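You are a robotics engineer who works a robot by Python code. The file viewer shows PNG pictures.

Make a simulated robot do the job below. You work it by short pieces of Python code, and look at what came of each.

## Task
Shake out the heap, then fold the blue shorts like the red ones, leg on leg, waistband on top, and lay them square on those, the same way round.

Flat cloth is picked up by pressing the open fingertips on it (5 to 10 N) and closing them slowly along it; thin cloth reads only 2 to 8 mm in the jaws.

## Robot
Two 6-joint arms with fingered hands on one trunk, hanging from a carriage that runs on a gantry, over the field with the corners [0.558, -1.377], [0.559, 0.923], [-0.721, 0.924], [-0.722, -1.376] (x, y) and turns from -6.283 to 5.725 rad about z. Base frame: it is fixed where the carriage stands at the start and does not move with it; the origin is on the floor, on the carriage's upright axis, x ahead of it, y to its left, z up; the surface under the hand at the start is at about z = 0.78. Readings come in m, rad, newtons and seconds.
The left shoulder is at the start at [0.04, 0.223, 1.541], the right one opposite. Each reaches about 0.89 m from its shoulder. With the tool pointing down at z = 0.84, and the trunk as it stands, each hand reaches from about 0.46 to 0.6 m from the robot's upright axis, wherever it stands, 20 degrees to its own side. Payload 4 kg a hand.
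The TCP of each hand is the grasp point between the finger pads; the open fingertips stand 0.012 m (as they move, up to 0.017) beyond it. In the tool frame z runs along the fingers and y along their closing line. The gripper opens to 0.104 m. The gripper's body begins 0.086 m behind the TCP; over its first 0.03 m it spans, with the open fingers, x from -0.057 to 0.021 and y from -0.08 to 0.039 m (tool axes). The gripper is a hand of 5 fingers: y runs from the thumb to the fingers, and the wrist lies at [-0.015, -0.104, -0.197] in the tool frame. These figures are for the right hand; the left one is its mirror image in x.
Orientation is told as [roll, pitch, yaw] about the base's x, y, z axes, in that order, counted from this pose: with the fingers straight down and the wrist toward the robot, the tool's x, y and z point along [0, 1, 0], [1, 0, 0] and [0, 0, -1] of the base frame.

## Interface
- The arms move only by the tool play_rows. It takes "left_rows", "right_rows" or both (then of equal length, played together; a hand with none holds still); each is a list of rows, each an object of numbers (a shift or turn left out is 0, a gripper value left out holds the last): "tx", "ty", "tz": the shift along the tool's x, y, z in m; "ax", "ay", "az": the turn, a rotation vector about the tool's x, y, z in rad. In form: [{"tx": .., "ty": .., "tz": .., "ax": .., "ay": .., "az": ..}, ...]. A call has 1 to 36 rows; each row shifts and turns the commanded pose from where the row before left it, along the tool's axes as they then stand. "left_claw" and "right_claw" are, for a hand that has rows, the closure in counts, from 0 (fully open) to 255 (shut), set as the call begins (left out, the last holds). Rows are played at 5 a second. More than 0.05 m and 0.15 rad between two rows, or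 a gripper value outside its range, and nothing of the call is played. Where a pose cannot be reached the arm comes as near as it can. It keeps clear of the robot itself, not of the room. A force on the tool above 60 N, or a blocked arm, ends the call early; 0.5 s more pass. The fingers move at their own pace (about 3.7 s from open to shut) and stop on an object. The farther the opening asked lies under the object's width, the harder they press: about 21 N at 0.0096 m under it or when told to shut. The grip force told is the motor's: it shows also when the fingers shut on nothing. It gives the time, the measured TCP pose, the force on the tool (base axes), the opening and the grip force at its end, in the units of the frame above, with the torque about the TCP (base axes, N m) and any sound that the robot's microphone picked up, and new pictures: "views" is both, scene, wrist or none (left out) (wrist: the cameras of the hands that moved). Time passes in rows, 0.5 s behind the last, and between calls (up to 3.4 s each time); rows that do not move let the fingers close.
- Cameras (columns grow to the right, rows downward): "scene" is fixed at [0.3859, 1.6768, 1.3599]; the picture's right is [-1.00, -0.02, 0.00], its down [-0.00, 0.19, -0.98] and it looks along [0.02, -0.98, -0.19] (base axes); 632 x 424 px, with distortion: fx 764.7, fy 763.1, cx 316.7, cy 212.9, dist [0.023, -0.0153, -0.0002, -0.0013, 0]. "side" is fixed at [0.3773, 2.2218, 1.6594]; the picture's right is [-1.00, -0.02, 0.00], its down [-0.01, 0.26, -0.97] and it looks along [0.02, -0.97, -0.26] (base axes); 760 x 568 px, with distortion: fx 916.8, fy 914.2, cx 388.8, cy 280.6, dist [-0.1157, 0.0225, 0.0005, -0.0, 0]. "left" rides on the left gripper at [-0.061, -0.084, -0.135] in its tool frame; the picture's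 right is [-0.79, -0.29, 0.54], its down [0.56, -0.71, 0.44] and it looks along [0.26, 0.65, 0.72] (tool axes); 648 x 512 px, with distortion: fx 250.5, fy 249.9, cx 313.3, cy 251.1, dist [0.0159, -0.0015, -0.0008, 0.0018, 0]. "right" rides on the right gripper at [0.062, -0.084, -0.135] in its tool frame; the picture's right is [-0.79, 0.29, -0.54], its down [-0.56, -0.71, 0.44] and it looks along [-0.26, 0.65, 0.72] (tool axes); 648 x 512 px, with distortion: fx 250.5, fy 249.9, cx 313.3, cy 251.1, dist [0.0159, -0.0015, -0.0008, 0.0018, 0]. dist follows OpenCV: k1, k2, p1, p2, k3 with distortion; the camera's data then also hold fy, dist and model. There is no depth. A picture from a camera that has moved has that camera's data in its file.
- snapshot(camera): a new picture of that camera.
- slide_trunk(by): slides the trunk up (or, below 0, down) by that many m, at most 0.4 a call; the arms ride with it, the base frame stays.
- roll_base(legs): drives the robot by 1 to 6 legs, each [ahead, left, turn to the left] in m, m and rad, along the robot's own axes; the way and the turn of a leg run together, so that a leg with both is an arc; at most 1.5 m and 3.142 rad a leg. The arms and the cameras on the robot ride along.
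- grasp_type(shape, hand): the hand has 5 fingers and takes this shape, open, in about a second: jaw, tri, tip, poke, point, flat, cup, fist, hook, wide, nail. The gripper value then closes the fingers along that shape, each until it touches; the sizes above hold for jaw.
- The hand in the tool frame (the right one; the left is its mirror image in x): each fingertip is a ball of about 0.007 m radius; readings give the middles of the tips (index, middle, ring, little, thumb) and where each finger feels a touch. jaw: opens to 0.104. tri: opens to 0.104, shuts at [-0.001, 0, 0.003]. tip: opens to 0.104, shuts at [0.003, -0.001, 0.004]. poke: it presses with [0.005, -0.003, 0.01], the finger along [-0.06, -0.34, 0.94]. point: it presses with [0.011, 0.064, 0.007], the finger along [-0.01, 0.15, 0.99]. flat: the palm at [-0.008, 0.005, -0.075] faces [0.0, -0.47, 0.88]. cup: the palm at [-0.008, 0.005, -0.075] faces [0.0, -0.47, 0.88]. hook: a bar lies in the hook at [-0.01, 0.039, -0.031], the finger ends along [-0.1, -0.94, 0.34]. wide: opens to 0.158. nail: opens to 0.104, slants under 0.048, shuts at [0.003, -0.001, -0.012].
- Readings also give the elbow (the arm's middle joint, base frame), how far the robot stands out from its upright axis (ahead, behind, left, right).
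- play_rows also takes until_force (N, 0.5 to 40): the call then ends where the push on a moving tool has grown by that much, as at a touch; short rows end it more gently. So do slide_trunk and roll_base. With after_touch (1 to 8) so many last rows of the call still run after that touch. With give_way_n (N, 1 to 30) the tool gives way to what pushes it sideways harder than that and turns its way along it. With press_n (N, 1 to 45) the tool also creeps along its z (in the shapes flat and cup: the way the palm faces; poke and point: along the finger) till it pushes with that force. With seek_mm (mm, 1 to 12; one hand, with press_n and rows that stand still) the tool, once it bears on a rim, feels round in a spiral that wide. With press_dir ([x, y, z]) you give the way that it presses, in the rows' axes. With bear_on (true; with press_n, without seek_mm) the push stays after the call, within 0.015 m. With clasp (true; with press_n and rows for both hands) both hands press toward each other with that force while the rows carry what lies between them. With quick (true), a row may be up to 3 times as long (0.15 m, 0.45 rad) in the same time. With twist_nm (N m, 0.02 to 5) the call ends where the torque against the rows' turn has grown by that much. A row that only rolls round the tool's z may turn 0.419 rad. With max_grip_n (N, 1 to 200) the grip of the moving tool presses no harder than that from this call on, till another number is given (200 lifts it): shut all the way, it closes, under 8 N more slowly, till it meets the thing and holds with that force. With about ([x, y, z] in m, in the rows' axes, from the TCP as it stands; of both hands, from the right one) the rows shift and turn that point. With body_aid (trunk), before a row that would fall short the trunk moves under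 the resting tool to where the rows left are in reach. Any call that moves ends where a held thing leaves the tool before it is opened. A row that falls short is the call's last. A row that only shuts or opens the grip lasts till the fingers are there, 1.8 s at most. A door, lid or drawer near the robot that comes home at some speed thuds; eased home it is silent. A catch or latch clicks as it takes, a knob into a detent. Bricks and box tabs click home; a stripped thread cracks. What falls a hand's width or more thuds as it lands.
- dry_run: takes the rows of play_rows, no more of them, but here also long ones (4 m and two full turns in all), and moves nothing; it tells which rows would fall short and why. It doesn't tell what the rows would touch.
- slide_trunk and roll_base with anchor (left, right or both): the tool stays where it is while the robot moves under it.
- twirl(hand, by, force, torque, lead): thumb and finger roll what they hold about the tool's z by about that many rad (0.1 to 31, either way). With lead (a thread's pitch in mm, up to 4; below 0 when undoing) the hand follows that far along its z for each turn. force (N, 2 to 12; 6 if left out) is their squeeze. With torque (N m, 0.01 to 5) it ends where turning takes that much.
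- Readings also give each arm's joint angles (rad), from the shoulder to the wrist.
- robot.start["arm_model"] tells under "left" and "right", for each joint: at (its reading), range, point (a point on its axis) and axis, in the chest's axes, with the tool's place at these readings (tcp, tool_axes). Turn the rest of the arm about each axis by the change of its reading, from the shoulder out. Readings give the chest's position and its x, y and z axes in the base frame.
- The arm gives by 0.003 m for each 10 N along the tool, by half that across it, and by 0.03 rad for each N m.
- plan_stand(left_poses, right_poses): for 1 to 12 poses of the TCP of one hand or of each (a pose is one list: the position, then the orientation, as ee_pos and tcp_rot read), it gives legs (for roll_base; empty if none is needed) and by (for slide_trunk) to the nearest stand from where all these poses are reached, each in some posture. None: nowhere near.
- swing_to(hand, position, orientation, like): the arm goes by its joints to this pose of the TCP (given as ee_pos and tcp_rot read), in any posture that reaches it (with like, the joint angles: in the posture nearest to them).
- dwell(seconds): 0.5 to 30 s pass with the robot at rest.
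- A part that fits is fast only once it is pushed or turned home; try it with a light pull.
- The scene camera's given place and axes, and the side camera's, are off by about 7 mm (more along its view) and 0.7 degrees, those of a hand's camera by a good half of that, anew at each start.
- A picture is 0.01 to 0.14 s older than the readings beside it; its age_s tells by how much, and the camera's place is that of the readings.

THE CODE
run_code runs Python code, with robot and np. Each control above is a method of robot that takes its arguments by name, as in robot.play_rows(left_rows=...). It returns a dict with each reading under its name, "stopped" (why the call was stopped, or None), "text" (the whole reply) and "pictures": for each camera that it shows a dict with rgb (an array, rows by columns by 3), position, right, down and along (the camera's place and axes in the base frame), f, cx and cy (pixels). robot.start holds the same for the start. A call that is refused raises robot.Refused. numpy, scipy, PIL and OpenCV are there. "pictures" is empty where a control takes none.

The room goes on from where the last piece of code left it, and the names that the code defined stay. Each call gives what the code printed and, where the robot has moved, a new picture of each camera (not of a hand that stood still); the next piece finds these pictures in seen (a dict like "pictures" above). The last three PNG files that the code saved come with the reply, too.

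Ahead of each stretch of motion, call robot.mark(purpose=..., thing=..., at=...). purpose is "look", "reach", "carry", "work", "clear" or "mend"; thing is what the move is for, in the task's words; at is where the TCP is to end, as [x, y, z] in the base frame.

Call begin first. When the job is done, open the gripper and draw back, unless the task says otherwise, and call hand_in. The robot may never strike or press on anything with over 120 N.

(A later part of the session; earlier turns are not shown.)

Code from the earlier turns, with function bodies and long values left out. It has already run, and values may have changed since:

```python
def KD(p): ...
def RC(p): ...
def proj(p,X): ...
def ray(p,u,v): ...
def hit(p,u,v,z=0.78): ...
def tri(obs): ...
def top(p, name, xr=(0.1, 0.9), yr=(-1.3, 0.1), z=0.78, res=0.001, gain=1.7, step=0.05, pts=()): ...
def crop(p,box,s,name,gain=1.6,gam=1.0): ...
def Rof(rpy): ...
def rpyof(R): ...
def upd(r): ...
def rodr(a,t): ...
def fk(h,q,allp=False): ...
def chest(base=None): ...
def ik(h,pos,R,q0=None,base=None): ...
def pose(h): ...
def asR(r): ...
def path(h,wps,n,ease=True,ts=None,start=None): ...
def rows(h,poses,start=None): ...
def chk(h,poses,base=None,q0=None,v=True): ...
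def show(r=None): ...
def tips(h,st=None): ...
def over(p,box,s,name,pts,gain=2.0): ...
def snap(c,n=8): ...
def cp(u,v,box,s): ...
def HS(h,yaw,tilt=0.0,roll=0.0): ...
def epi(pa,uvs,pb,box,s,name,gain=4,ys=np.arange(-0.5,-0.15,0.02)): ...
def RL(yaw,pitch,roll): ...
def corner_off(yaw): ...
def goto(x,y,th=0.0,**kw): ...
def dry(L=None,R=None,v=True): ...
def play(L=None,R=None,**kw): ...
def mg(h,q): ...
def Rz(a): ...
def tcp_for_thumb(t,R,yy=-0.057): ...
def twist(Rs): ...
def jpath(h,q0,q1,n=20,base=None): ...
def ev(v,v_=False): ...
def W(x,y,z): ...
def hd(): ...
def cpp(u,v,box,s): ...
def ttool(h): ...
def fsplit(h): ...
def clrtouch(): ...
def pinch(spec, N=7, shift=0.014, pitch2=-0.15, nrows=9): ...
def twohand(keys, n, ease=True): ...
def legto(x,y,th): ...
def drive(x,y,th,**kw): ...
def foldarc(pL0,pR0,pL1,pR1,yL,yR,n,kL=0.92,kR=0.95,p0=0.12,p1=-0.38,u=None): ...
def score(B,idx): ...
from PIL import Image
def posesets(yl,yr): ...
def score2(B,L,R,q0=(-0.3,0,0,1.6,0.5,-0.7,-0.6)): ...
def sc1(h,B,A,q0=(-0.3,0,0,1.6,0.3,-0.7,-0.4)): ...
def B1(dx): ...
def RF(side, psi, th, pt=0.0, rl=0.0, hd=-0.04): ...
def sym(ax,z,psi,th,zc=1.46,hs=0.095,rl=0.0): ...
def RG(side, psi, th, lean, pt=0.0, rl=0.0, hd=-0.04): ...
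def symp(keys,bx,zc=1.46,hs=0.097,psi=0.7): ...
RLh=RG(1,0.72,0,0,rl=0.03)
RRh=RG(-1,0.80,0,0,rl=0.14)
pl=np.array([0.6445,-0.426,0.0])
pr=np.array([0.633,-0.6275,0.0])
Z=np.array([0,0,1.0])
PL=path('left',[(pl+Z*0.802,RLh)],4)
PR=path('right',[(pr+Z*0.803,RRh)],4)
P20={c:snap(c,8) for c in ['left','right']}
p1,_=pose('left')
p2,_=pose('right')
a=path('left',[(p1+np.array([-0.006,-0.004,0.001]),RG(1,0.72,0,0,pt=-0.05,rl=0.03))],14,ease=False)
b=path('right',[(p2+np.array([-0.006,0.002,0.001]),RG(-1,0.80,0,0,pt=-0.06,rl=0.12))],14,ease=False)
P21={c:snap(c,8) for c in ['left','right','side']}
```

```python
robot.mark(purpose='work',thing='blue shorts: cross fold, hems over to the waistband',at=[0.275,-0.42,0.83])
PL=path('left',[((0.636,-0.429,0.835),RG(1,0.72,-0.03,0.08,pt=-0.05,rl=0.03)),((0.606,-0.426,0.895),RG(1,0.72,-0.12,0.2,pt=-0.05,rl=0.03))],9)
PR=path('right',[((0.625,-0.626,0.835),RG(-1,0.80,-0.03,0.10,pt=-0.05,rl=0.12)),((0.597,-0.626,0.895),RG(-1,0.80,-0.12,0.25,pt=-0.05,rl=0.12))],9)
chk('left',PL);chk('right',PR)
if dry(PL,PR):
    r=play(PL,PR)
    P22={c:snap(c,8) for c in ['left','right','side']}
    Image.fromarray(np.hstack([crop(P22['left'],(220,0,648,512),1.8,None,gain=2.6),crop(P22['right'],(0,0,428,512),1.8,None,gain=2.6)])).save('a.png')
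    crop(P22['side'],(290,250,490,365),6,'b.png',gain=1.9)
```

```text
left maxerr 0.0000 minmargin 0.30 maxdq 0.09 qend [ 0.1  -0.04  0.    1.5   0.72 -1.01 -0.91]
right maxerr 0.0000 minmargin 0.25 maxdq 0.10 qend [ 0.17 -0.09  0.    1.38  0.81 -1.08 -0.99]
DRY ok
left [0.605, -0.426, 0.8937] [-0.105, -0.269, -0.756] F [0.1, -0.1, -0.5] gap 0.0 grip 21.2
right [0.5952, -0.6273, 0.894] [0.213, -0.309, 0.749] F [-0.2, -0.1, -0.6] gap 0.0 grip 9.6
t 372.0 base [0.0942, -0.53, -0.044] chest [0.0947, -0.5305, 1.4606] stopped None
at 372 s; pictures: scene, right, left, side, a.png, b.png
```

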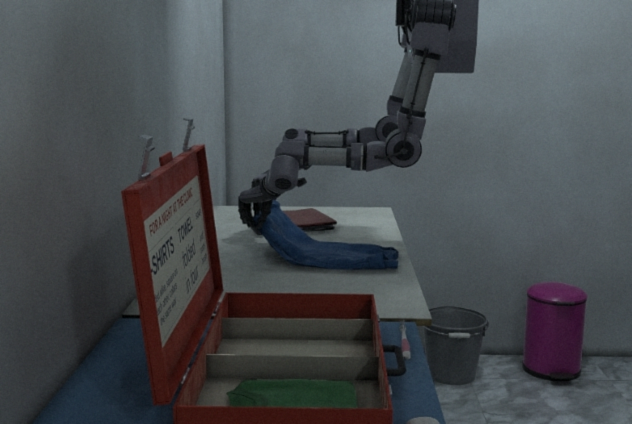

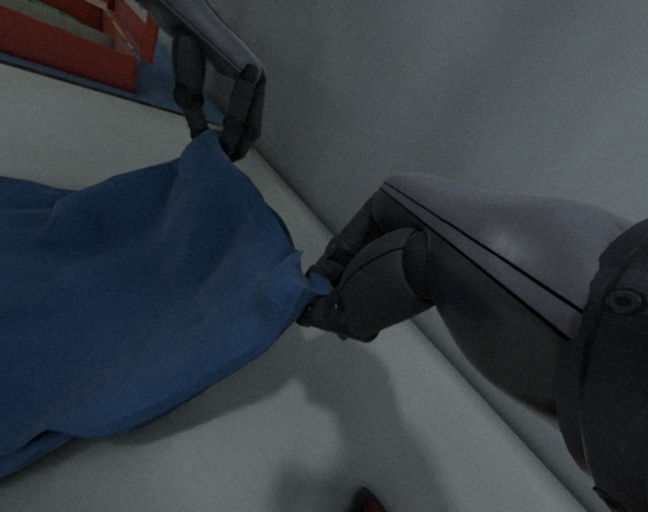

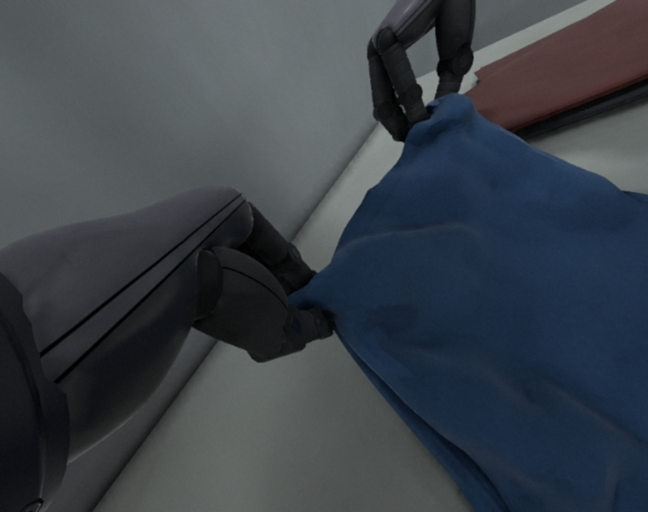

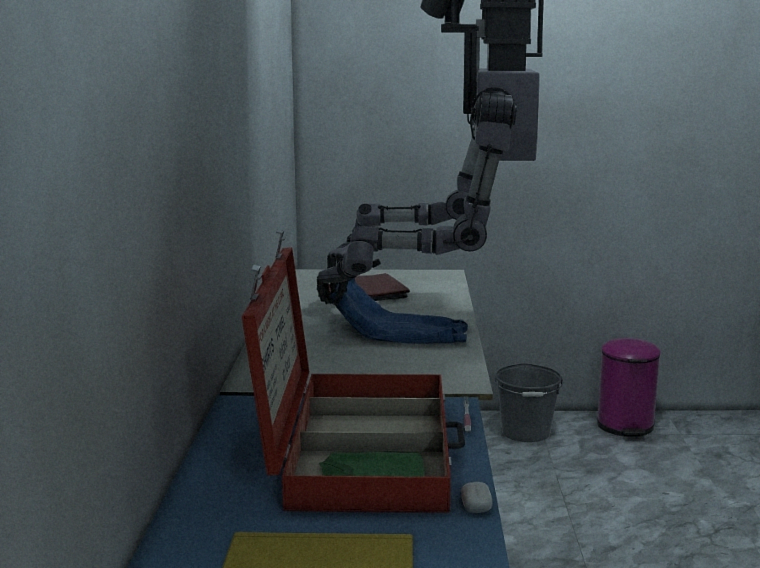

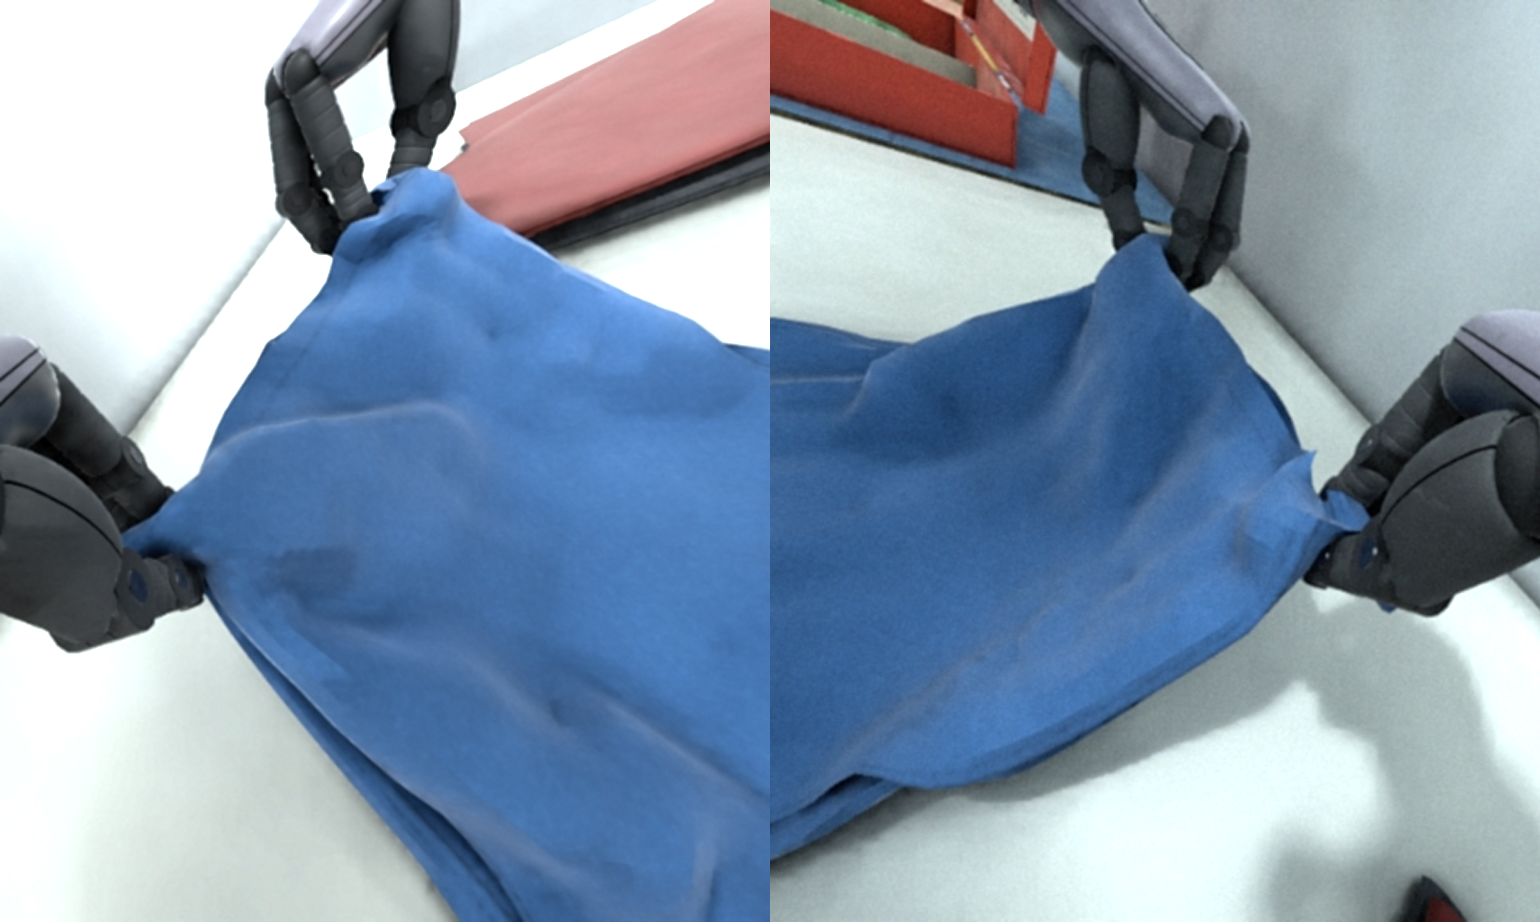

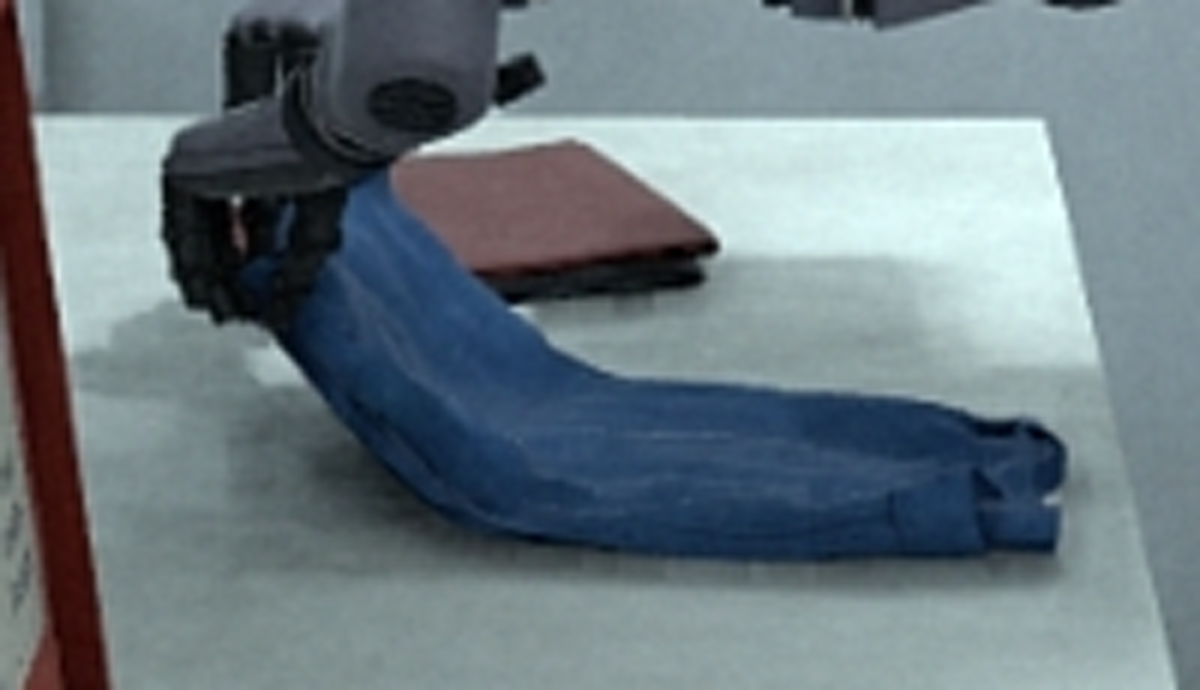

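```python
def kL(x,y,z,th,ln): return ((x,y,z),RG(1,0.72,th,ln,pt=-0.05,rl=0.03))
def kR(x,y,z,th,ln): return ((x,y,z),RG(-1,0.80,th,ln,pt=-0.05,rl=0.12))
PL=path('left',[kL(0.545,-0.423,0.945,-0.22,0.32),kL(0.468,-0.420,0.963,-0.33,0.38),kL(0.39,-0.418,0.915,-0.5,0.33)],16)
PR=path('right',[kR(0.537,-0.624,0.945,-0.22,0.34),kR(0.461,-0.622,0.963,-0.33,0.40),kR(0.383,-0.620,0.915,-0.5,0.33)],16)
ql,_,_=chk('left',PL);qr,_,_=chk('right',PR)
E1=path('left',[kL(0.31,-0.416,0.835,-0.7,0.22)],8,start=PL[-1]);E2=path('right',[kR(0.303,-0.618,0.835,-0.7,0.2)],8,start=PR[-1])
chk('left',E1,q0=ql);chk('right',E2,q0=qr)
if dry(PL+E1,PR+E2):
    r=play(PL,PR)
    P23={c:snap(c,8) for c in ['left','right','side']}
    Image.fromarray(np.hstack([crop(P23['left'],(220,0,648,512),1.8,None,gain=2.6),crop(P23['right'],(0,0,428,512),1.8,None,gain=2.6)])).save('a.png')
    crop(P23['side'],(320,230,500,365),6,'b.png',gain=1.9)
```

```text
left maxerr 0.0000 minmargin 0.37 maxdq 0.10 qend [-0.61  0.15  0.    1.99  1.48 -0.69 -1.62]
right maxerr 0.0000 minmargin 0.32 maxdq 0.08 qend [-0.55  0.    0.    1.97  1.3  -0.88 -1.56]
left maxerr 0.0000 minmargin 0.36 maxdq 0.17 qend [-0.66  0.16  0.    1.56  2.23 -0.74 -2.65]
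right maxerr 0.0000 minmargin 0.41 maxdq 0.14 qend [-0.65  0.04  0.    1.65  1.86 -0.76 -2.42]
DRY ok
left [0.3899, -0.4173, 0.9148] [0.092, -0.63, -0.887] F [0.0, 0.2, -0.7] gap 0.0 grip 20.6
right [0.3825, -0.6217, 0.9149] [-0.052, -0.62, 0.902] F [0.2, -0.3, -0.6] gap 0.0 grip 10.2
t 375.9 base [0.0942, -0.53, -0.044] chest [0.0947, -0.5306, 1.4607] stopped None
at 376 s; pictures: scene, right, left, side, a.png, b.png
```

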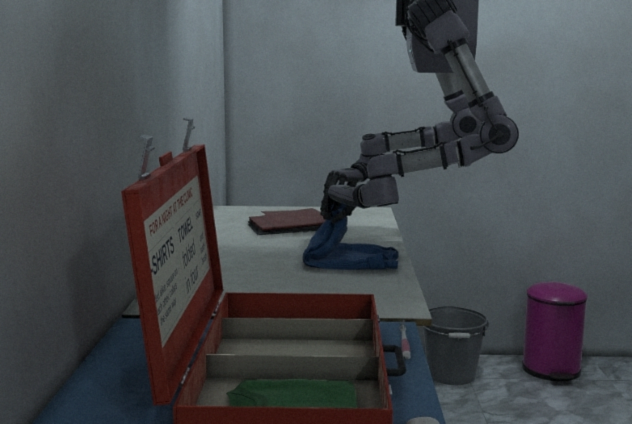

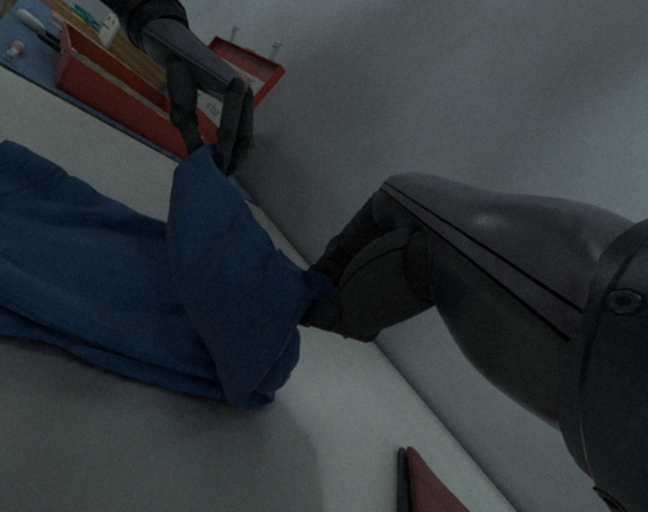

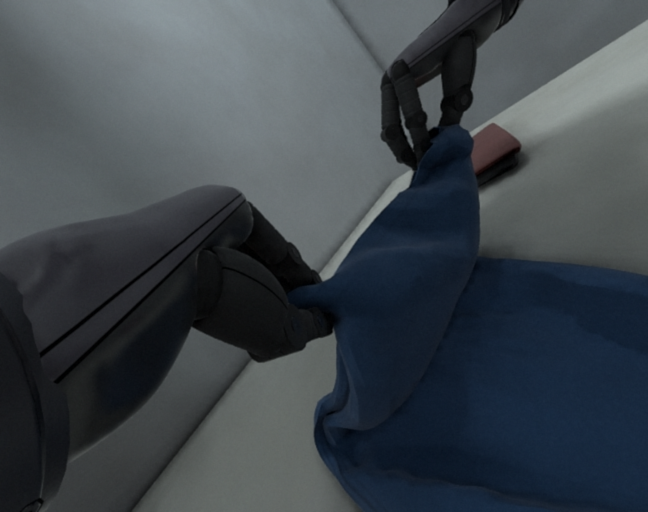

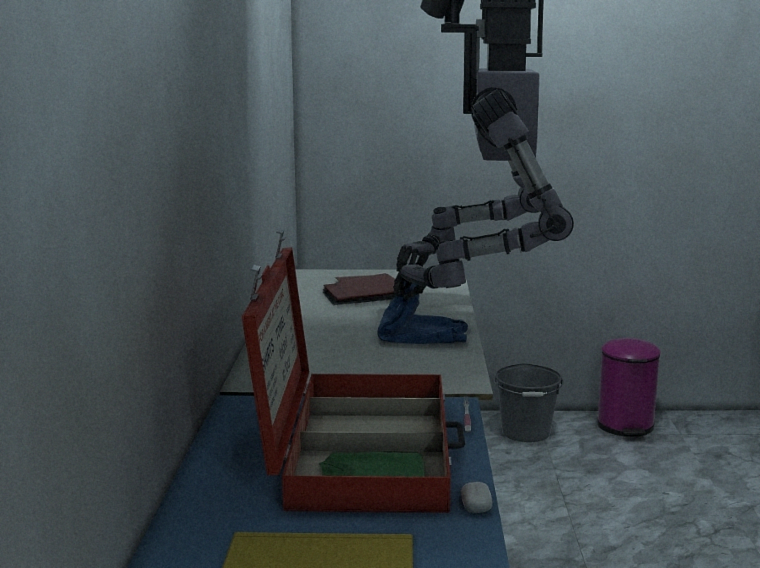

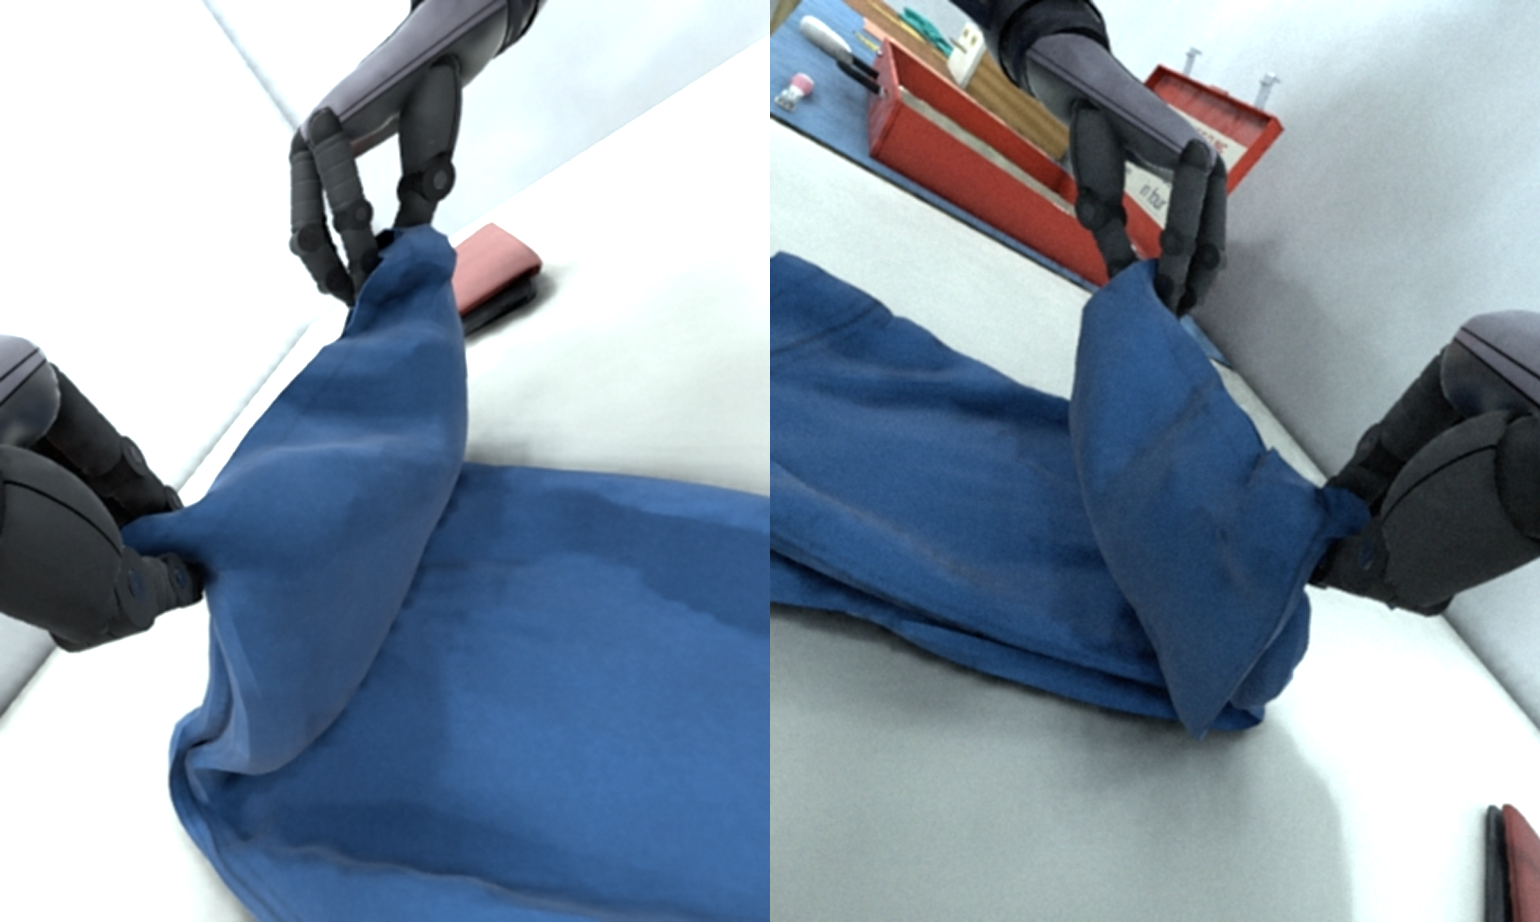

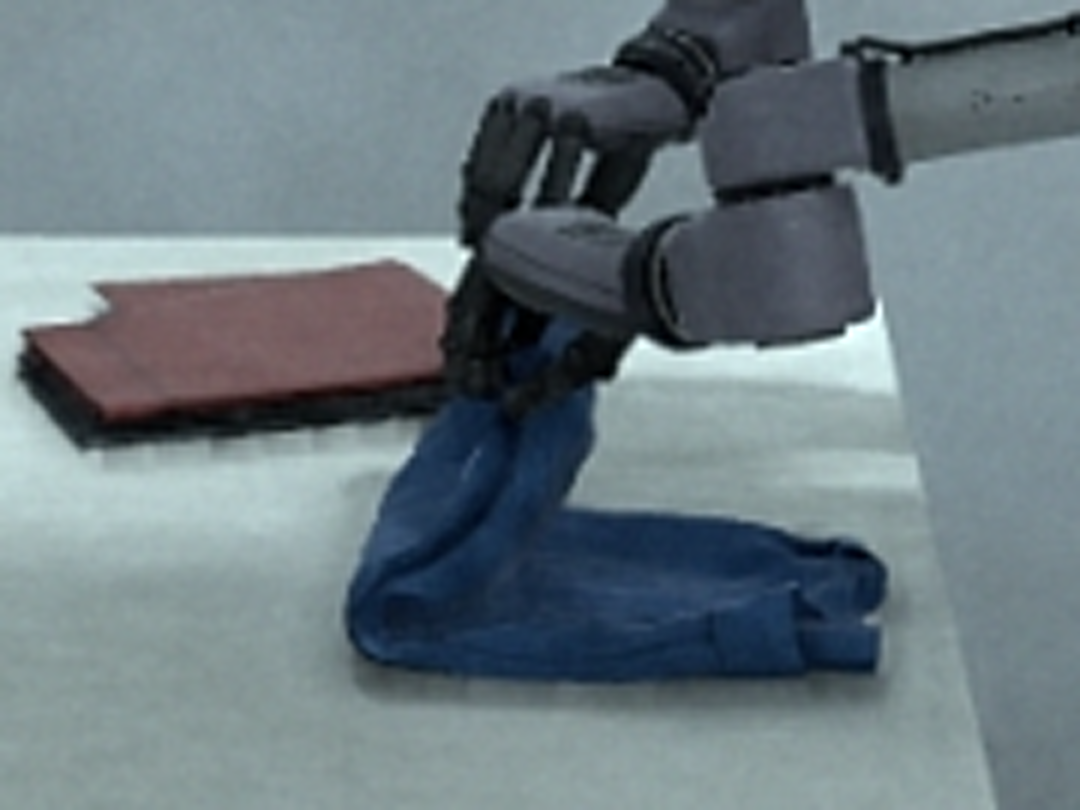

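```python
def hity(p,u,v,y):
    a=hit(p,u,v,0.0);c=np.array(p['position']);d=a-c;return c+d*(y-c[1])/d[1]
print('fold',hity(P23['side'],377.5,333,-0.385),'waist',hity(P23['side'],466.7,337,-0.355),'outer ply',hity(P23['side'],453,335,-0.34))
def body(h,p,R):
    s=1 if h=='right' else -1
    pts=dict(wrist=[-0.015*s,-0.104,-0.197],cam=[0.062*s,-0.084,-0.135],thumbbase=[0.01*s,-0.065,-0.07],thumb_open=[0,-0.035,0.003],idx_open=[0.009*s,0.035,0.004],little=[-0.05*s,0.03,-0.015],palmback=[0,-0.08,-0.11])
    return {k:np.round(np.array(p)+R@np.array(v),3).tolist() for k,v in pts.items()}
print(body('left',*pose('left')))
for th,ln in [(-0.7,0.22),(-0.55,0.18),(-0.45,0.15)]:
    print(th,ln,body('left',*kL(0.31,-0.416,0.835,th,ln)));print('   ',body('right',*kR(0.303,-0.618,0.835,th,ln)))
    chk('left',path('left',[kL(0.31,-0.416,0.835,th,ln)],8));chk('right',path('right',[kR(0.303,-0.618,0.835,th,ln)],8))
top(P23['right'],'a.png',xr=(0.15,0.55),yr=(-0.72,-0.3),z=0.79,res=0.0005,step=0.02,gain=2.5)
top(P23['left'],'b.png',xr=(0.15,0.55),yr=(-0.72,-0.3),z=0.79,res=0.0005,step=0.02,gain=2.5)
```

```text
fold [ 0.471 -0.385  0.798] waist [ 0.206 -0.355  0.797] outer ply [ 0.247 -0.34   0.808]
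{'wrist': [0.261, -0.264, 1.013], 'cam': [0.242, -0.353, 0.969], 'thumbbase': [0.318, -0.356, 0.932], 'thumb_open': [0.373, -0.397, 0.892], 'idx_open': [0.403, -0.447, 0.932], 'little': [0.435, -0.397, 0.948], 'palmback': [0.3, -0.324, 0.956]}
-0.7 0.22 {'wrist': [0.153, -0.28, 0.916], 'cam': [0.15, -0.365, 0.863], 'thumbbase': [0.232, -0.36, 0.842], 'thumb_open': [0.297, -0.394, 0.811], 'idx_open': [0.321, -0.446, 0.852], 'little': [0.346, -0.396, 0.879], 'palmback': [0.208, -0.331, 0.864]}
    {'wrist': [0.154, -0.759, 0.924], 'cam': [0.146, -0.674, 0.87], 'thumbbase': [0.227, -0.676, 0.846], 'thumb_open': [0.29, -0.64, 0.811], 'idx_open': [0.314, -0.587, 0.851], 'little': [0.342, -0.636, 0.877], 'palmback': [0.205, -0.705, 0.869]}
left maxerr 0.0000 minmargin 0.36 maxdq 0.17 qend [-0.66  0.16  0.    1.56  2.23 -0.74 -2.65]
right maxerr 0.0000 minmargin 0.42 maxdq 0.14 qend [-0.64  0.05  0.    1.64  1.88 -0.78 -2.41]
-0.55 0.18 {'wrist': [0.164, -0.287, 0.944], 'cam': [0.154, -0.37, 0.888], 'thumbbase': [0.233, -0.362, 0.856], 'thumb_open': [0.293, -0.394, 0.814], 'idx_open': [0.324, -0.446, 0.849], 'little': [0.352, -0.397, 0.874], 'palmback': [0.211, -0.335, 0.882]}
    {'wrist': [0.166, -0.753, 0.949], 'cam': [0.152, -0.669, 0.895], 'thumbbase': [0.229, -0.674, 0.859], 'thumb_open': [0.286, -0.641, 0.814], 'idx_open': [0.317, -0.587, 0.848], 'little': [0.347, -0.636, 0.871], 'palmback': [0.209, -0.702, 0.886]}
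left maxerr 0.0000 minmargin 0.44 maxdq 0.10 qend [-0.71  0.11  0.    1.74  1.86 -0.6  -2.26]
right maxerr 0.0000 minmargin 0.38 maxdq 0.08 qend [-0.67 -0.02  0.    1.77  1.53 -0.72 -2.06]
-0.45 0.15 {'wrist': [0.174, -0.292, 0.962], 'cam': [0.16, -0.374, 0.904], 'thumbbase': [0.235, -0.364, 0.865], 'thumb_open': [0.291, -0.393, 0.816], 'idx_open': [0.326, -0.447, 0.846], 'little': [0.355, -0.397, 0.87], 'palmback': [0.215, -0.338, 0.894]}
    {'wrist': [0.177, -0.748, 0.966], 'cam': [0.158, -0.665, 0.911], 'thumbbase': [0.231, -0.672, 0.867], 'thumb_open': [0.283, -0.641, 0.817], 'idx_open': [0.319, -0.587, 0.846], 'little': [0.35, -0.636, 0.867], 'palmback': [0.214, -0.7, 0.897]}
left maxerr 0.0000 minmargin 0.43 maxdq 0.05 qend [-0.73  0.05  0.    1.83  1.52 -0.57 -1.95]
right maxerr 0.0000 minmargin 0.32 maxdq 0.04 qend [-0.68 -0.08  0.    1.83  1.28 -0.73 -1.83]
at 376 s; pictures: a.png, b.png
```

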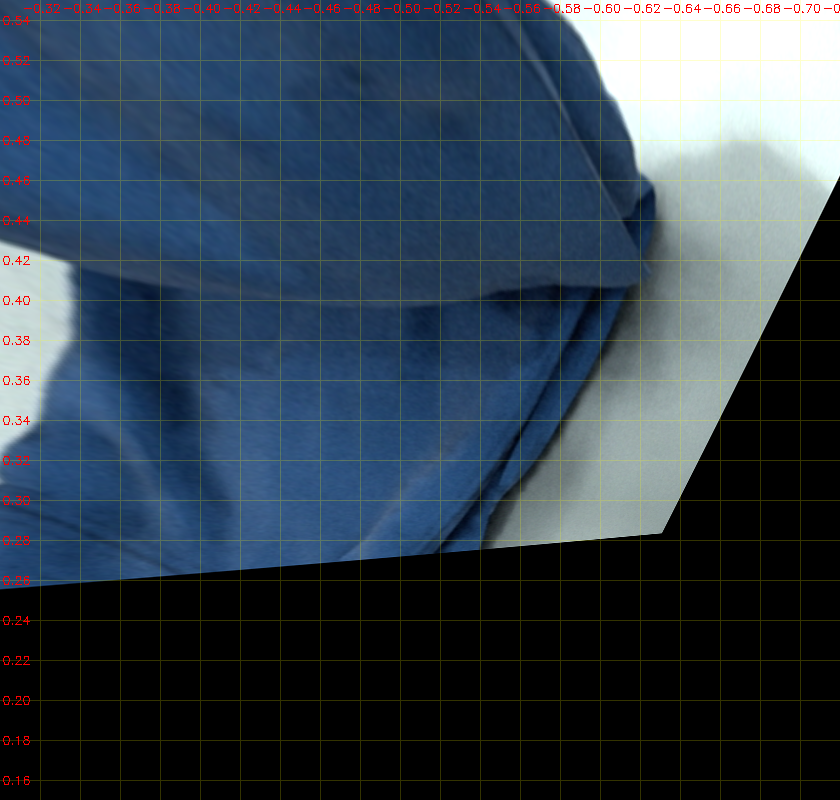

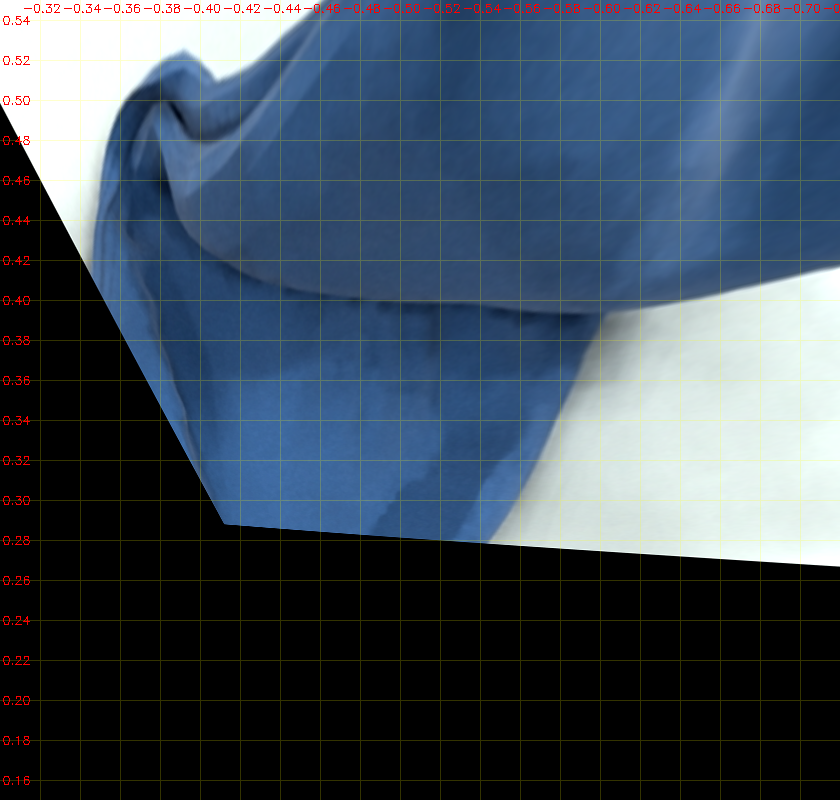

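```python
PL=path('left',[kL(0.335,-0.414,0.875,-0.58,0.24),kL(0.300,-0.412,0.836,-0.62,0.17)],9)
PR=path('right',[kR(0.328,-0.621,0.875,-0.58,0.24),kR(0.293,-0.620,0.836,-0.62,0.16)],9)
chk('left',PL);chk('right',PR)
if dry(PL,PR):
    r=play(PL,PR)
    P24={c:snap(c,8) for c in ['left','right','side']}
    Image.fromarray(np.hstack([crop(P24['left'],(220,0,648,512),1.8,None,gain=2.6),crop(P24['right'],(0,0,428,512),1.8,None,gain=2.6)])).save('a.png')
    crop(P24['side'],(350,260,510,365),7,'b.png',gain=1.9)
```

```text
left maxerr 0.0000 minmargin 0.43 maxdq 0.13 qend [-0.72  0.14  0.    1.68  2.09 -0.63 -2.5 ]
right maxerr 0.0000 minmargin 0.41 maxdq 0.10 qend [-0.7   0.01  0.    1.74  1.69 -0.7  -2.25]
DRY ok
left [0.3009, -0.4121, 0.8354] [0.323, -0.604, -0.932] F [0.4, 0.0, -0.5] gap 0.0 grip 21.2
right [0.2935, -0.6199, 0.8363] [-0.276, -0.567, 0.932] F [0.3, 0.0, -0.3] gap 0.0 grip 10.0
t 378.3 base [0.0942, -0.53, -0.044] chest [0.0948, -0.5305, 1.4607] stopped None
at 378 s; pictures: scene, right, left, side, a.png, b.png
```

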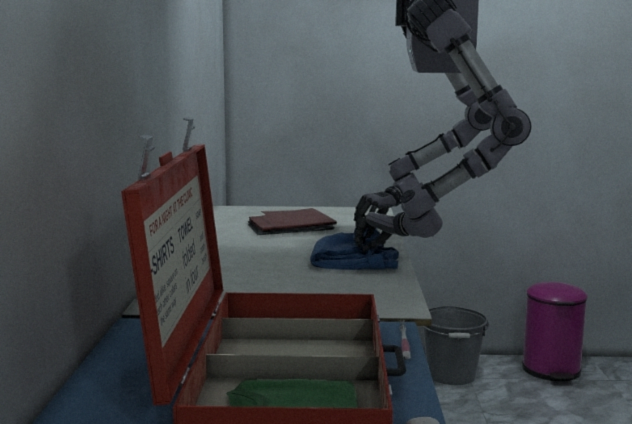

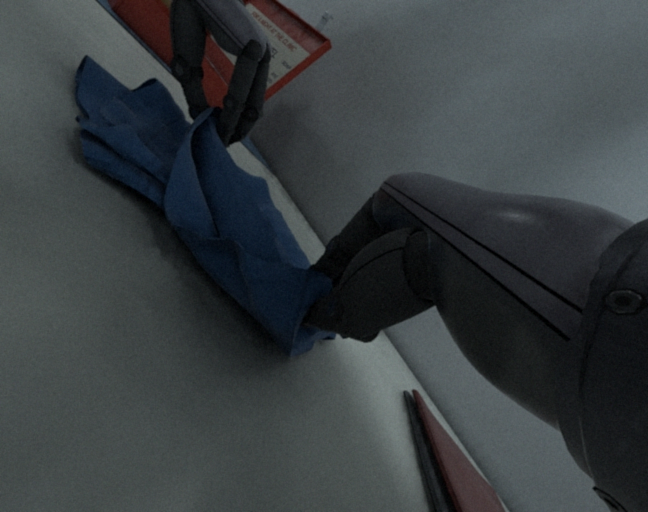

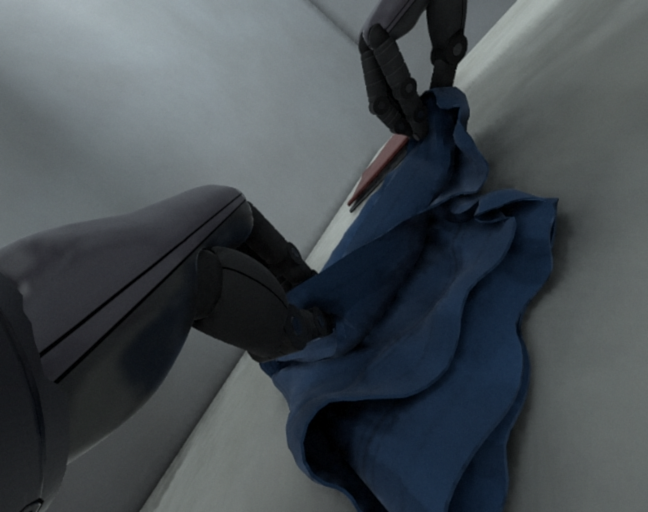

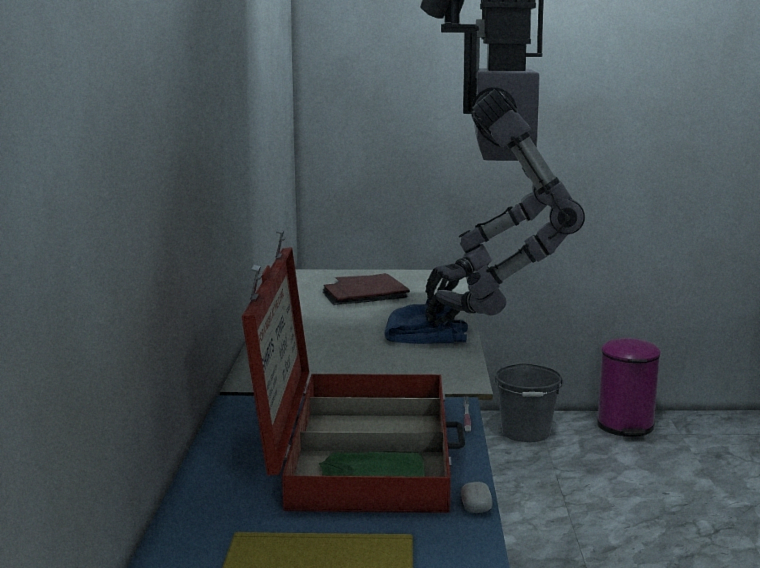

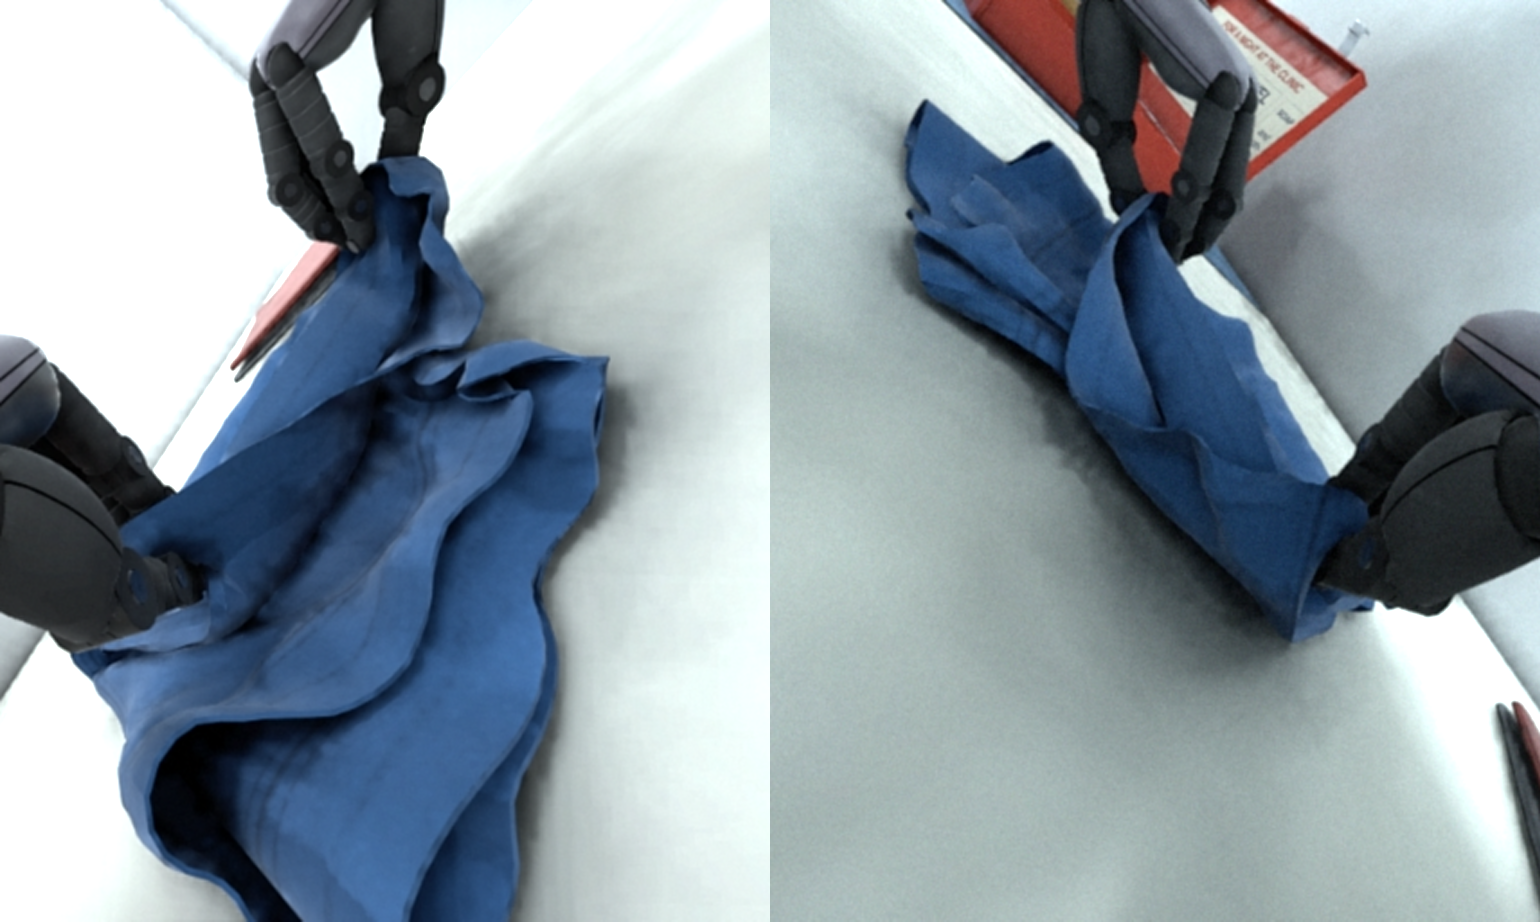

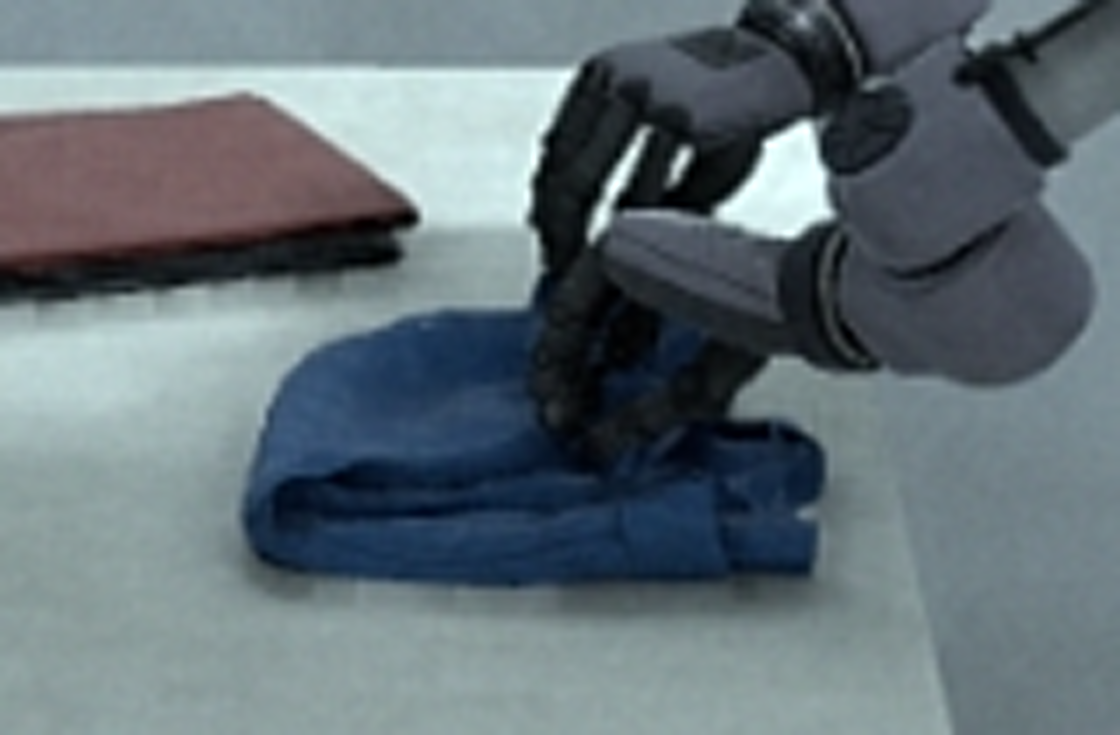

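```python
robot.mark(purpose='clear',thing='hem corners of the blue shorts',at=[0.33,-0.385,0.93])
a=path('left',[kL(0.294,-0.407,0.845,-0.6,0.15)],7,ease=False);b=path('right',[kR(0.287,-0.625,0.845,-0.6,0.14)],7,ease=False)
PL=a+path('left',[kL(0.274,-0.385,0.862,-0.52,0.14),kL(0.285,-0.377,0.905,-0.3,0.2),kL(0.33,-0.385,0.935,-0.08,0.27)],12,start=a[-1])
PR=b+path('right',[kR(0.267,-0.647,0.862,-0.52,0.14),kR(0.278,-0.655,0.905,-0.3,0.2),kR(0.323,-0.645,0.935,-0.08,0.27)],12,start=b[-1])
chk('left',PL);chk('right',PR)
if dry(PL,PR):
    r=play(PL,PR,left_claw=130,right_claw=130)
    P25={c:snap(c,8) for c in ['left','right','side']}
    Image.fromarray(np.hstack([top(P25['left'],None,xr=(0.15,0.55),yr=(-0.72,-0.3),z=0.805,res=0.0006,step=0.05,gain=2.3),top(P25['right'],None,xr=(0.15,0.55),yr=(-0.72,-0.3),z=0.805,res=0.0006,step=0.05,gain=2.3)])).save('a.png')
    crop(P25['side'],(350,260,510,365),7,'b.png',gain=1.9)
```

```text
left maxerr 0.0000 minmargin 0.26 maxdq 0.22 qend [-0.72  0.16  0.    2.23  0.93 -0.91 -0.89]
right maxerr 0.0000 minmargin 0.32 maxdq 0.16 qend [-0.63 -0.01  0.    2.19  0.9  -1.13 -0.96]
DRY ok
left [0.3292, -0.3849, 0.9355] [-0.189, -0.288, -0.74] F [-0.2, 0.4, -0.2] gap 0.0505 grip 0.1
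right [0.3229, -0.6456, 0.9354] [0.253, -0.293, 0.74] F [-0.2, -0.5, -0.4] gap 0.051 grip 0.1
t 382.7 base [0.0942, -0.5299, -0.044] chest [0.0945, -0.5305, 1.4607] stopped None
at 383 s; pictures: scene, right, left, side, a.png, b.png
```

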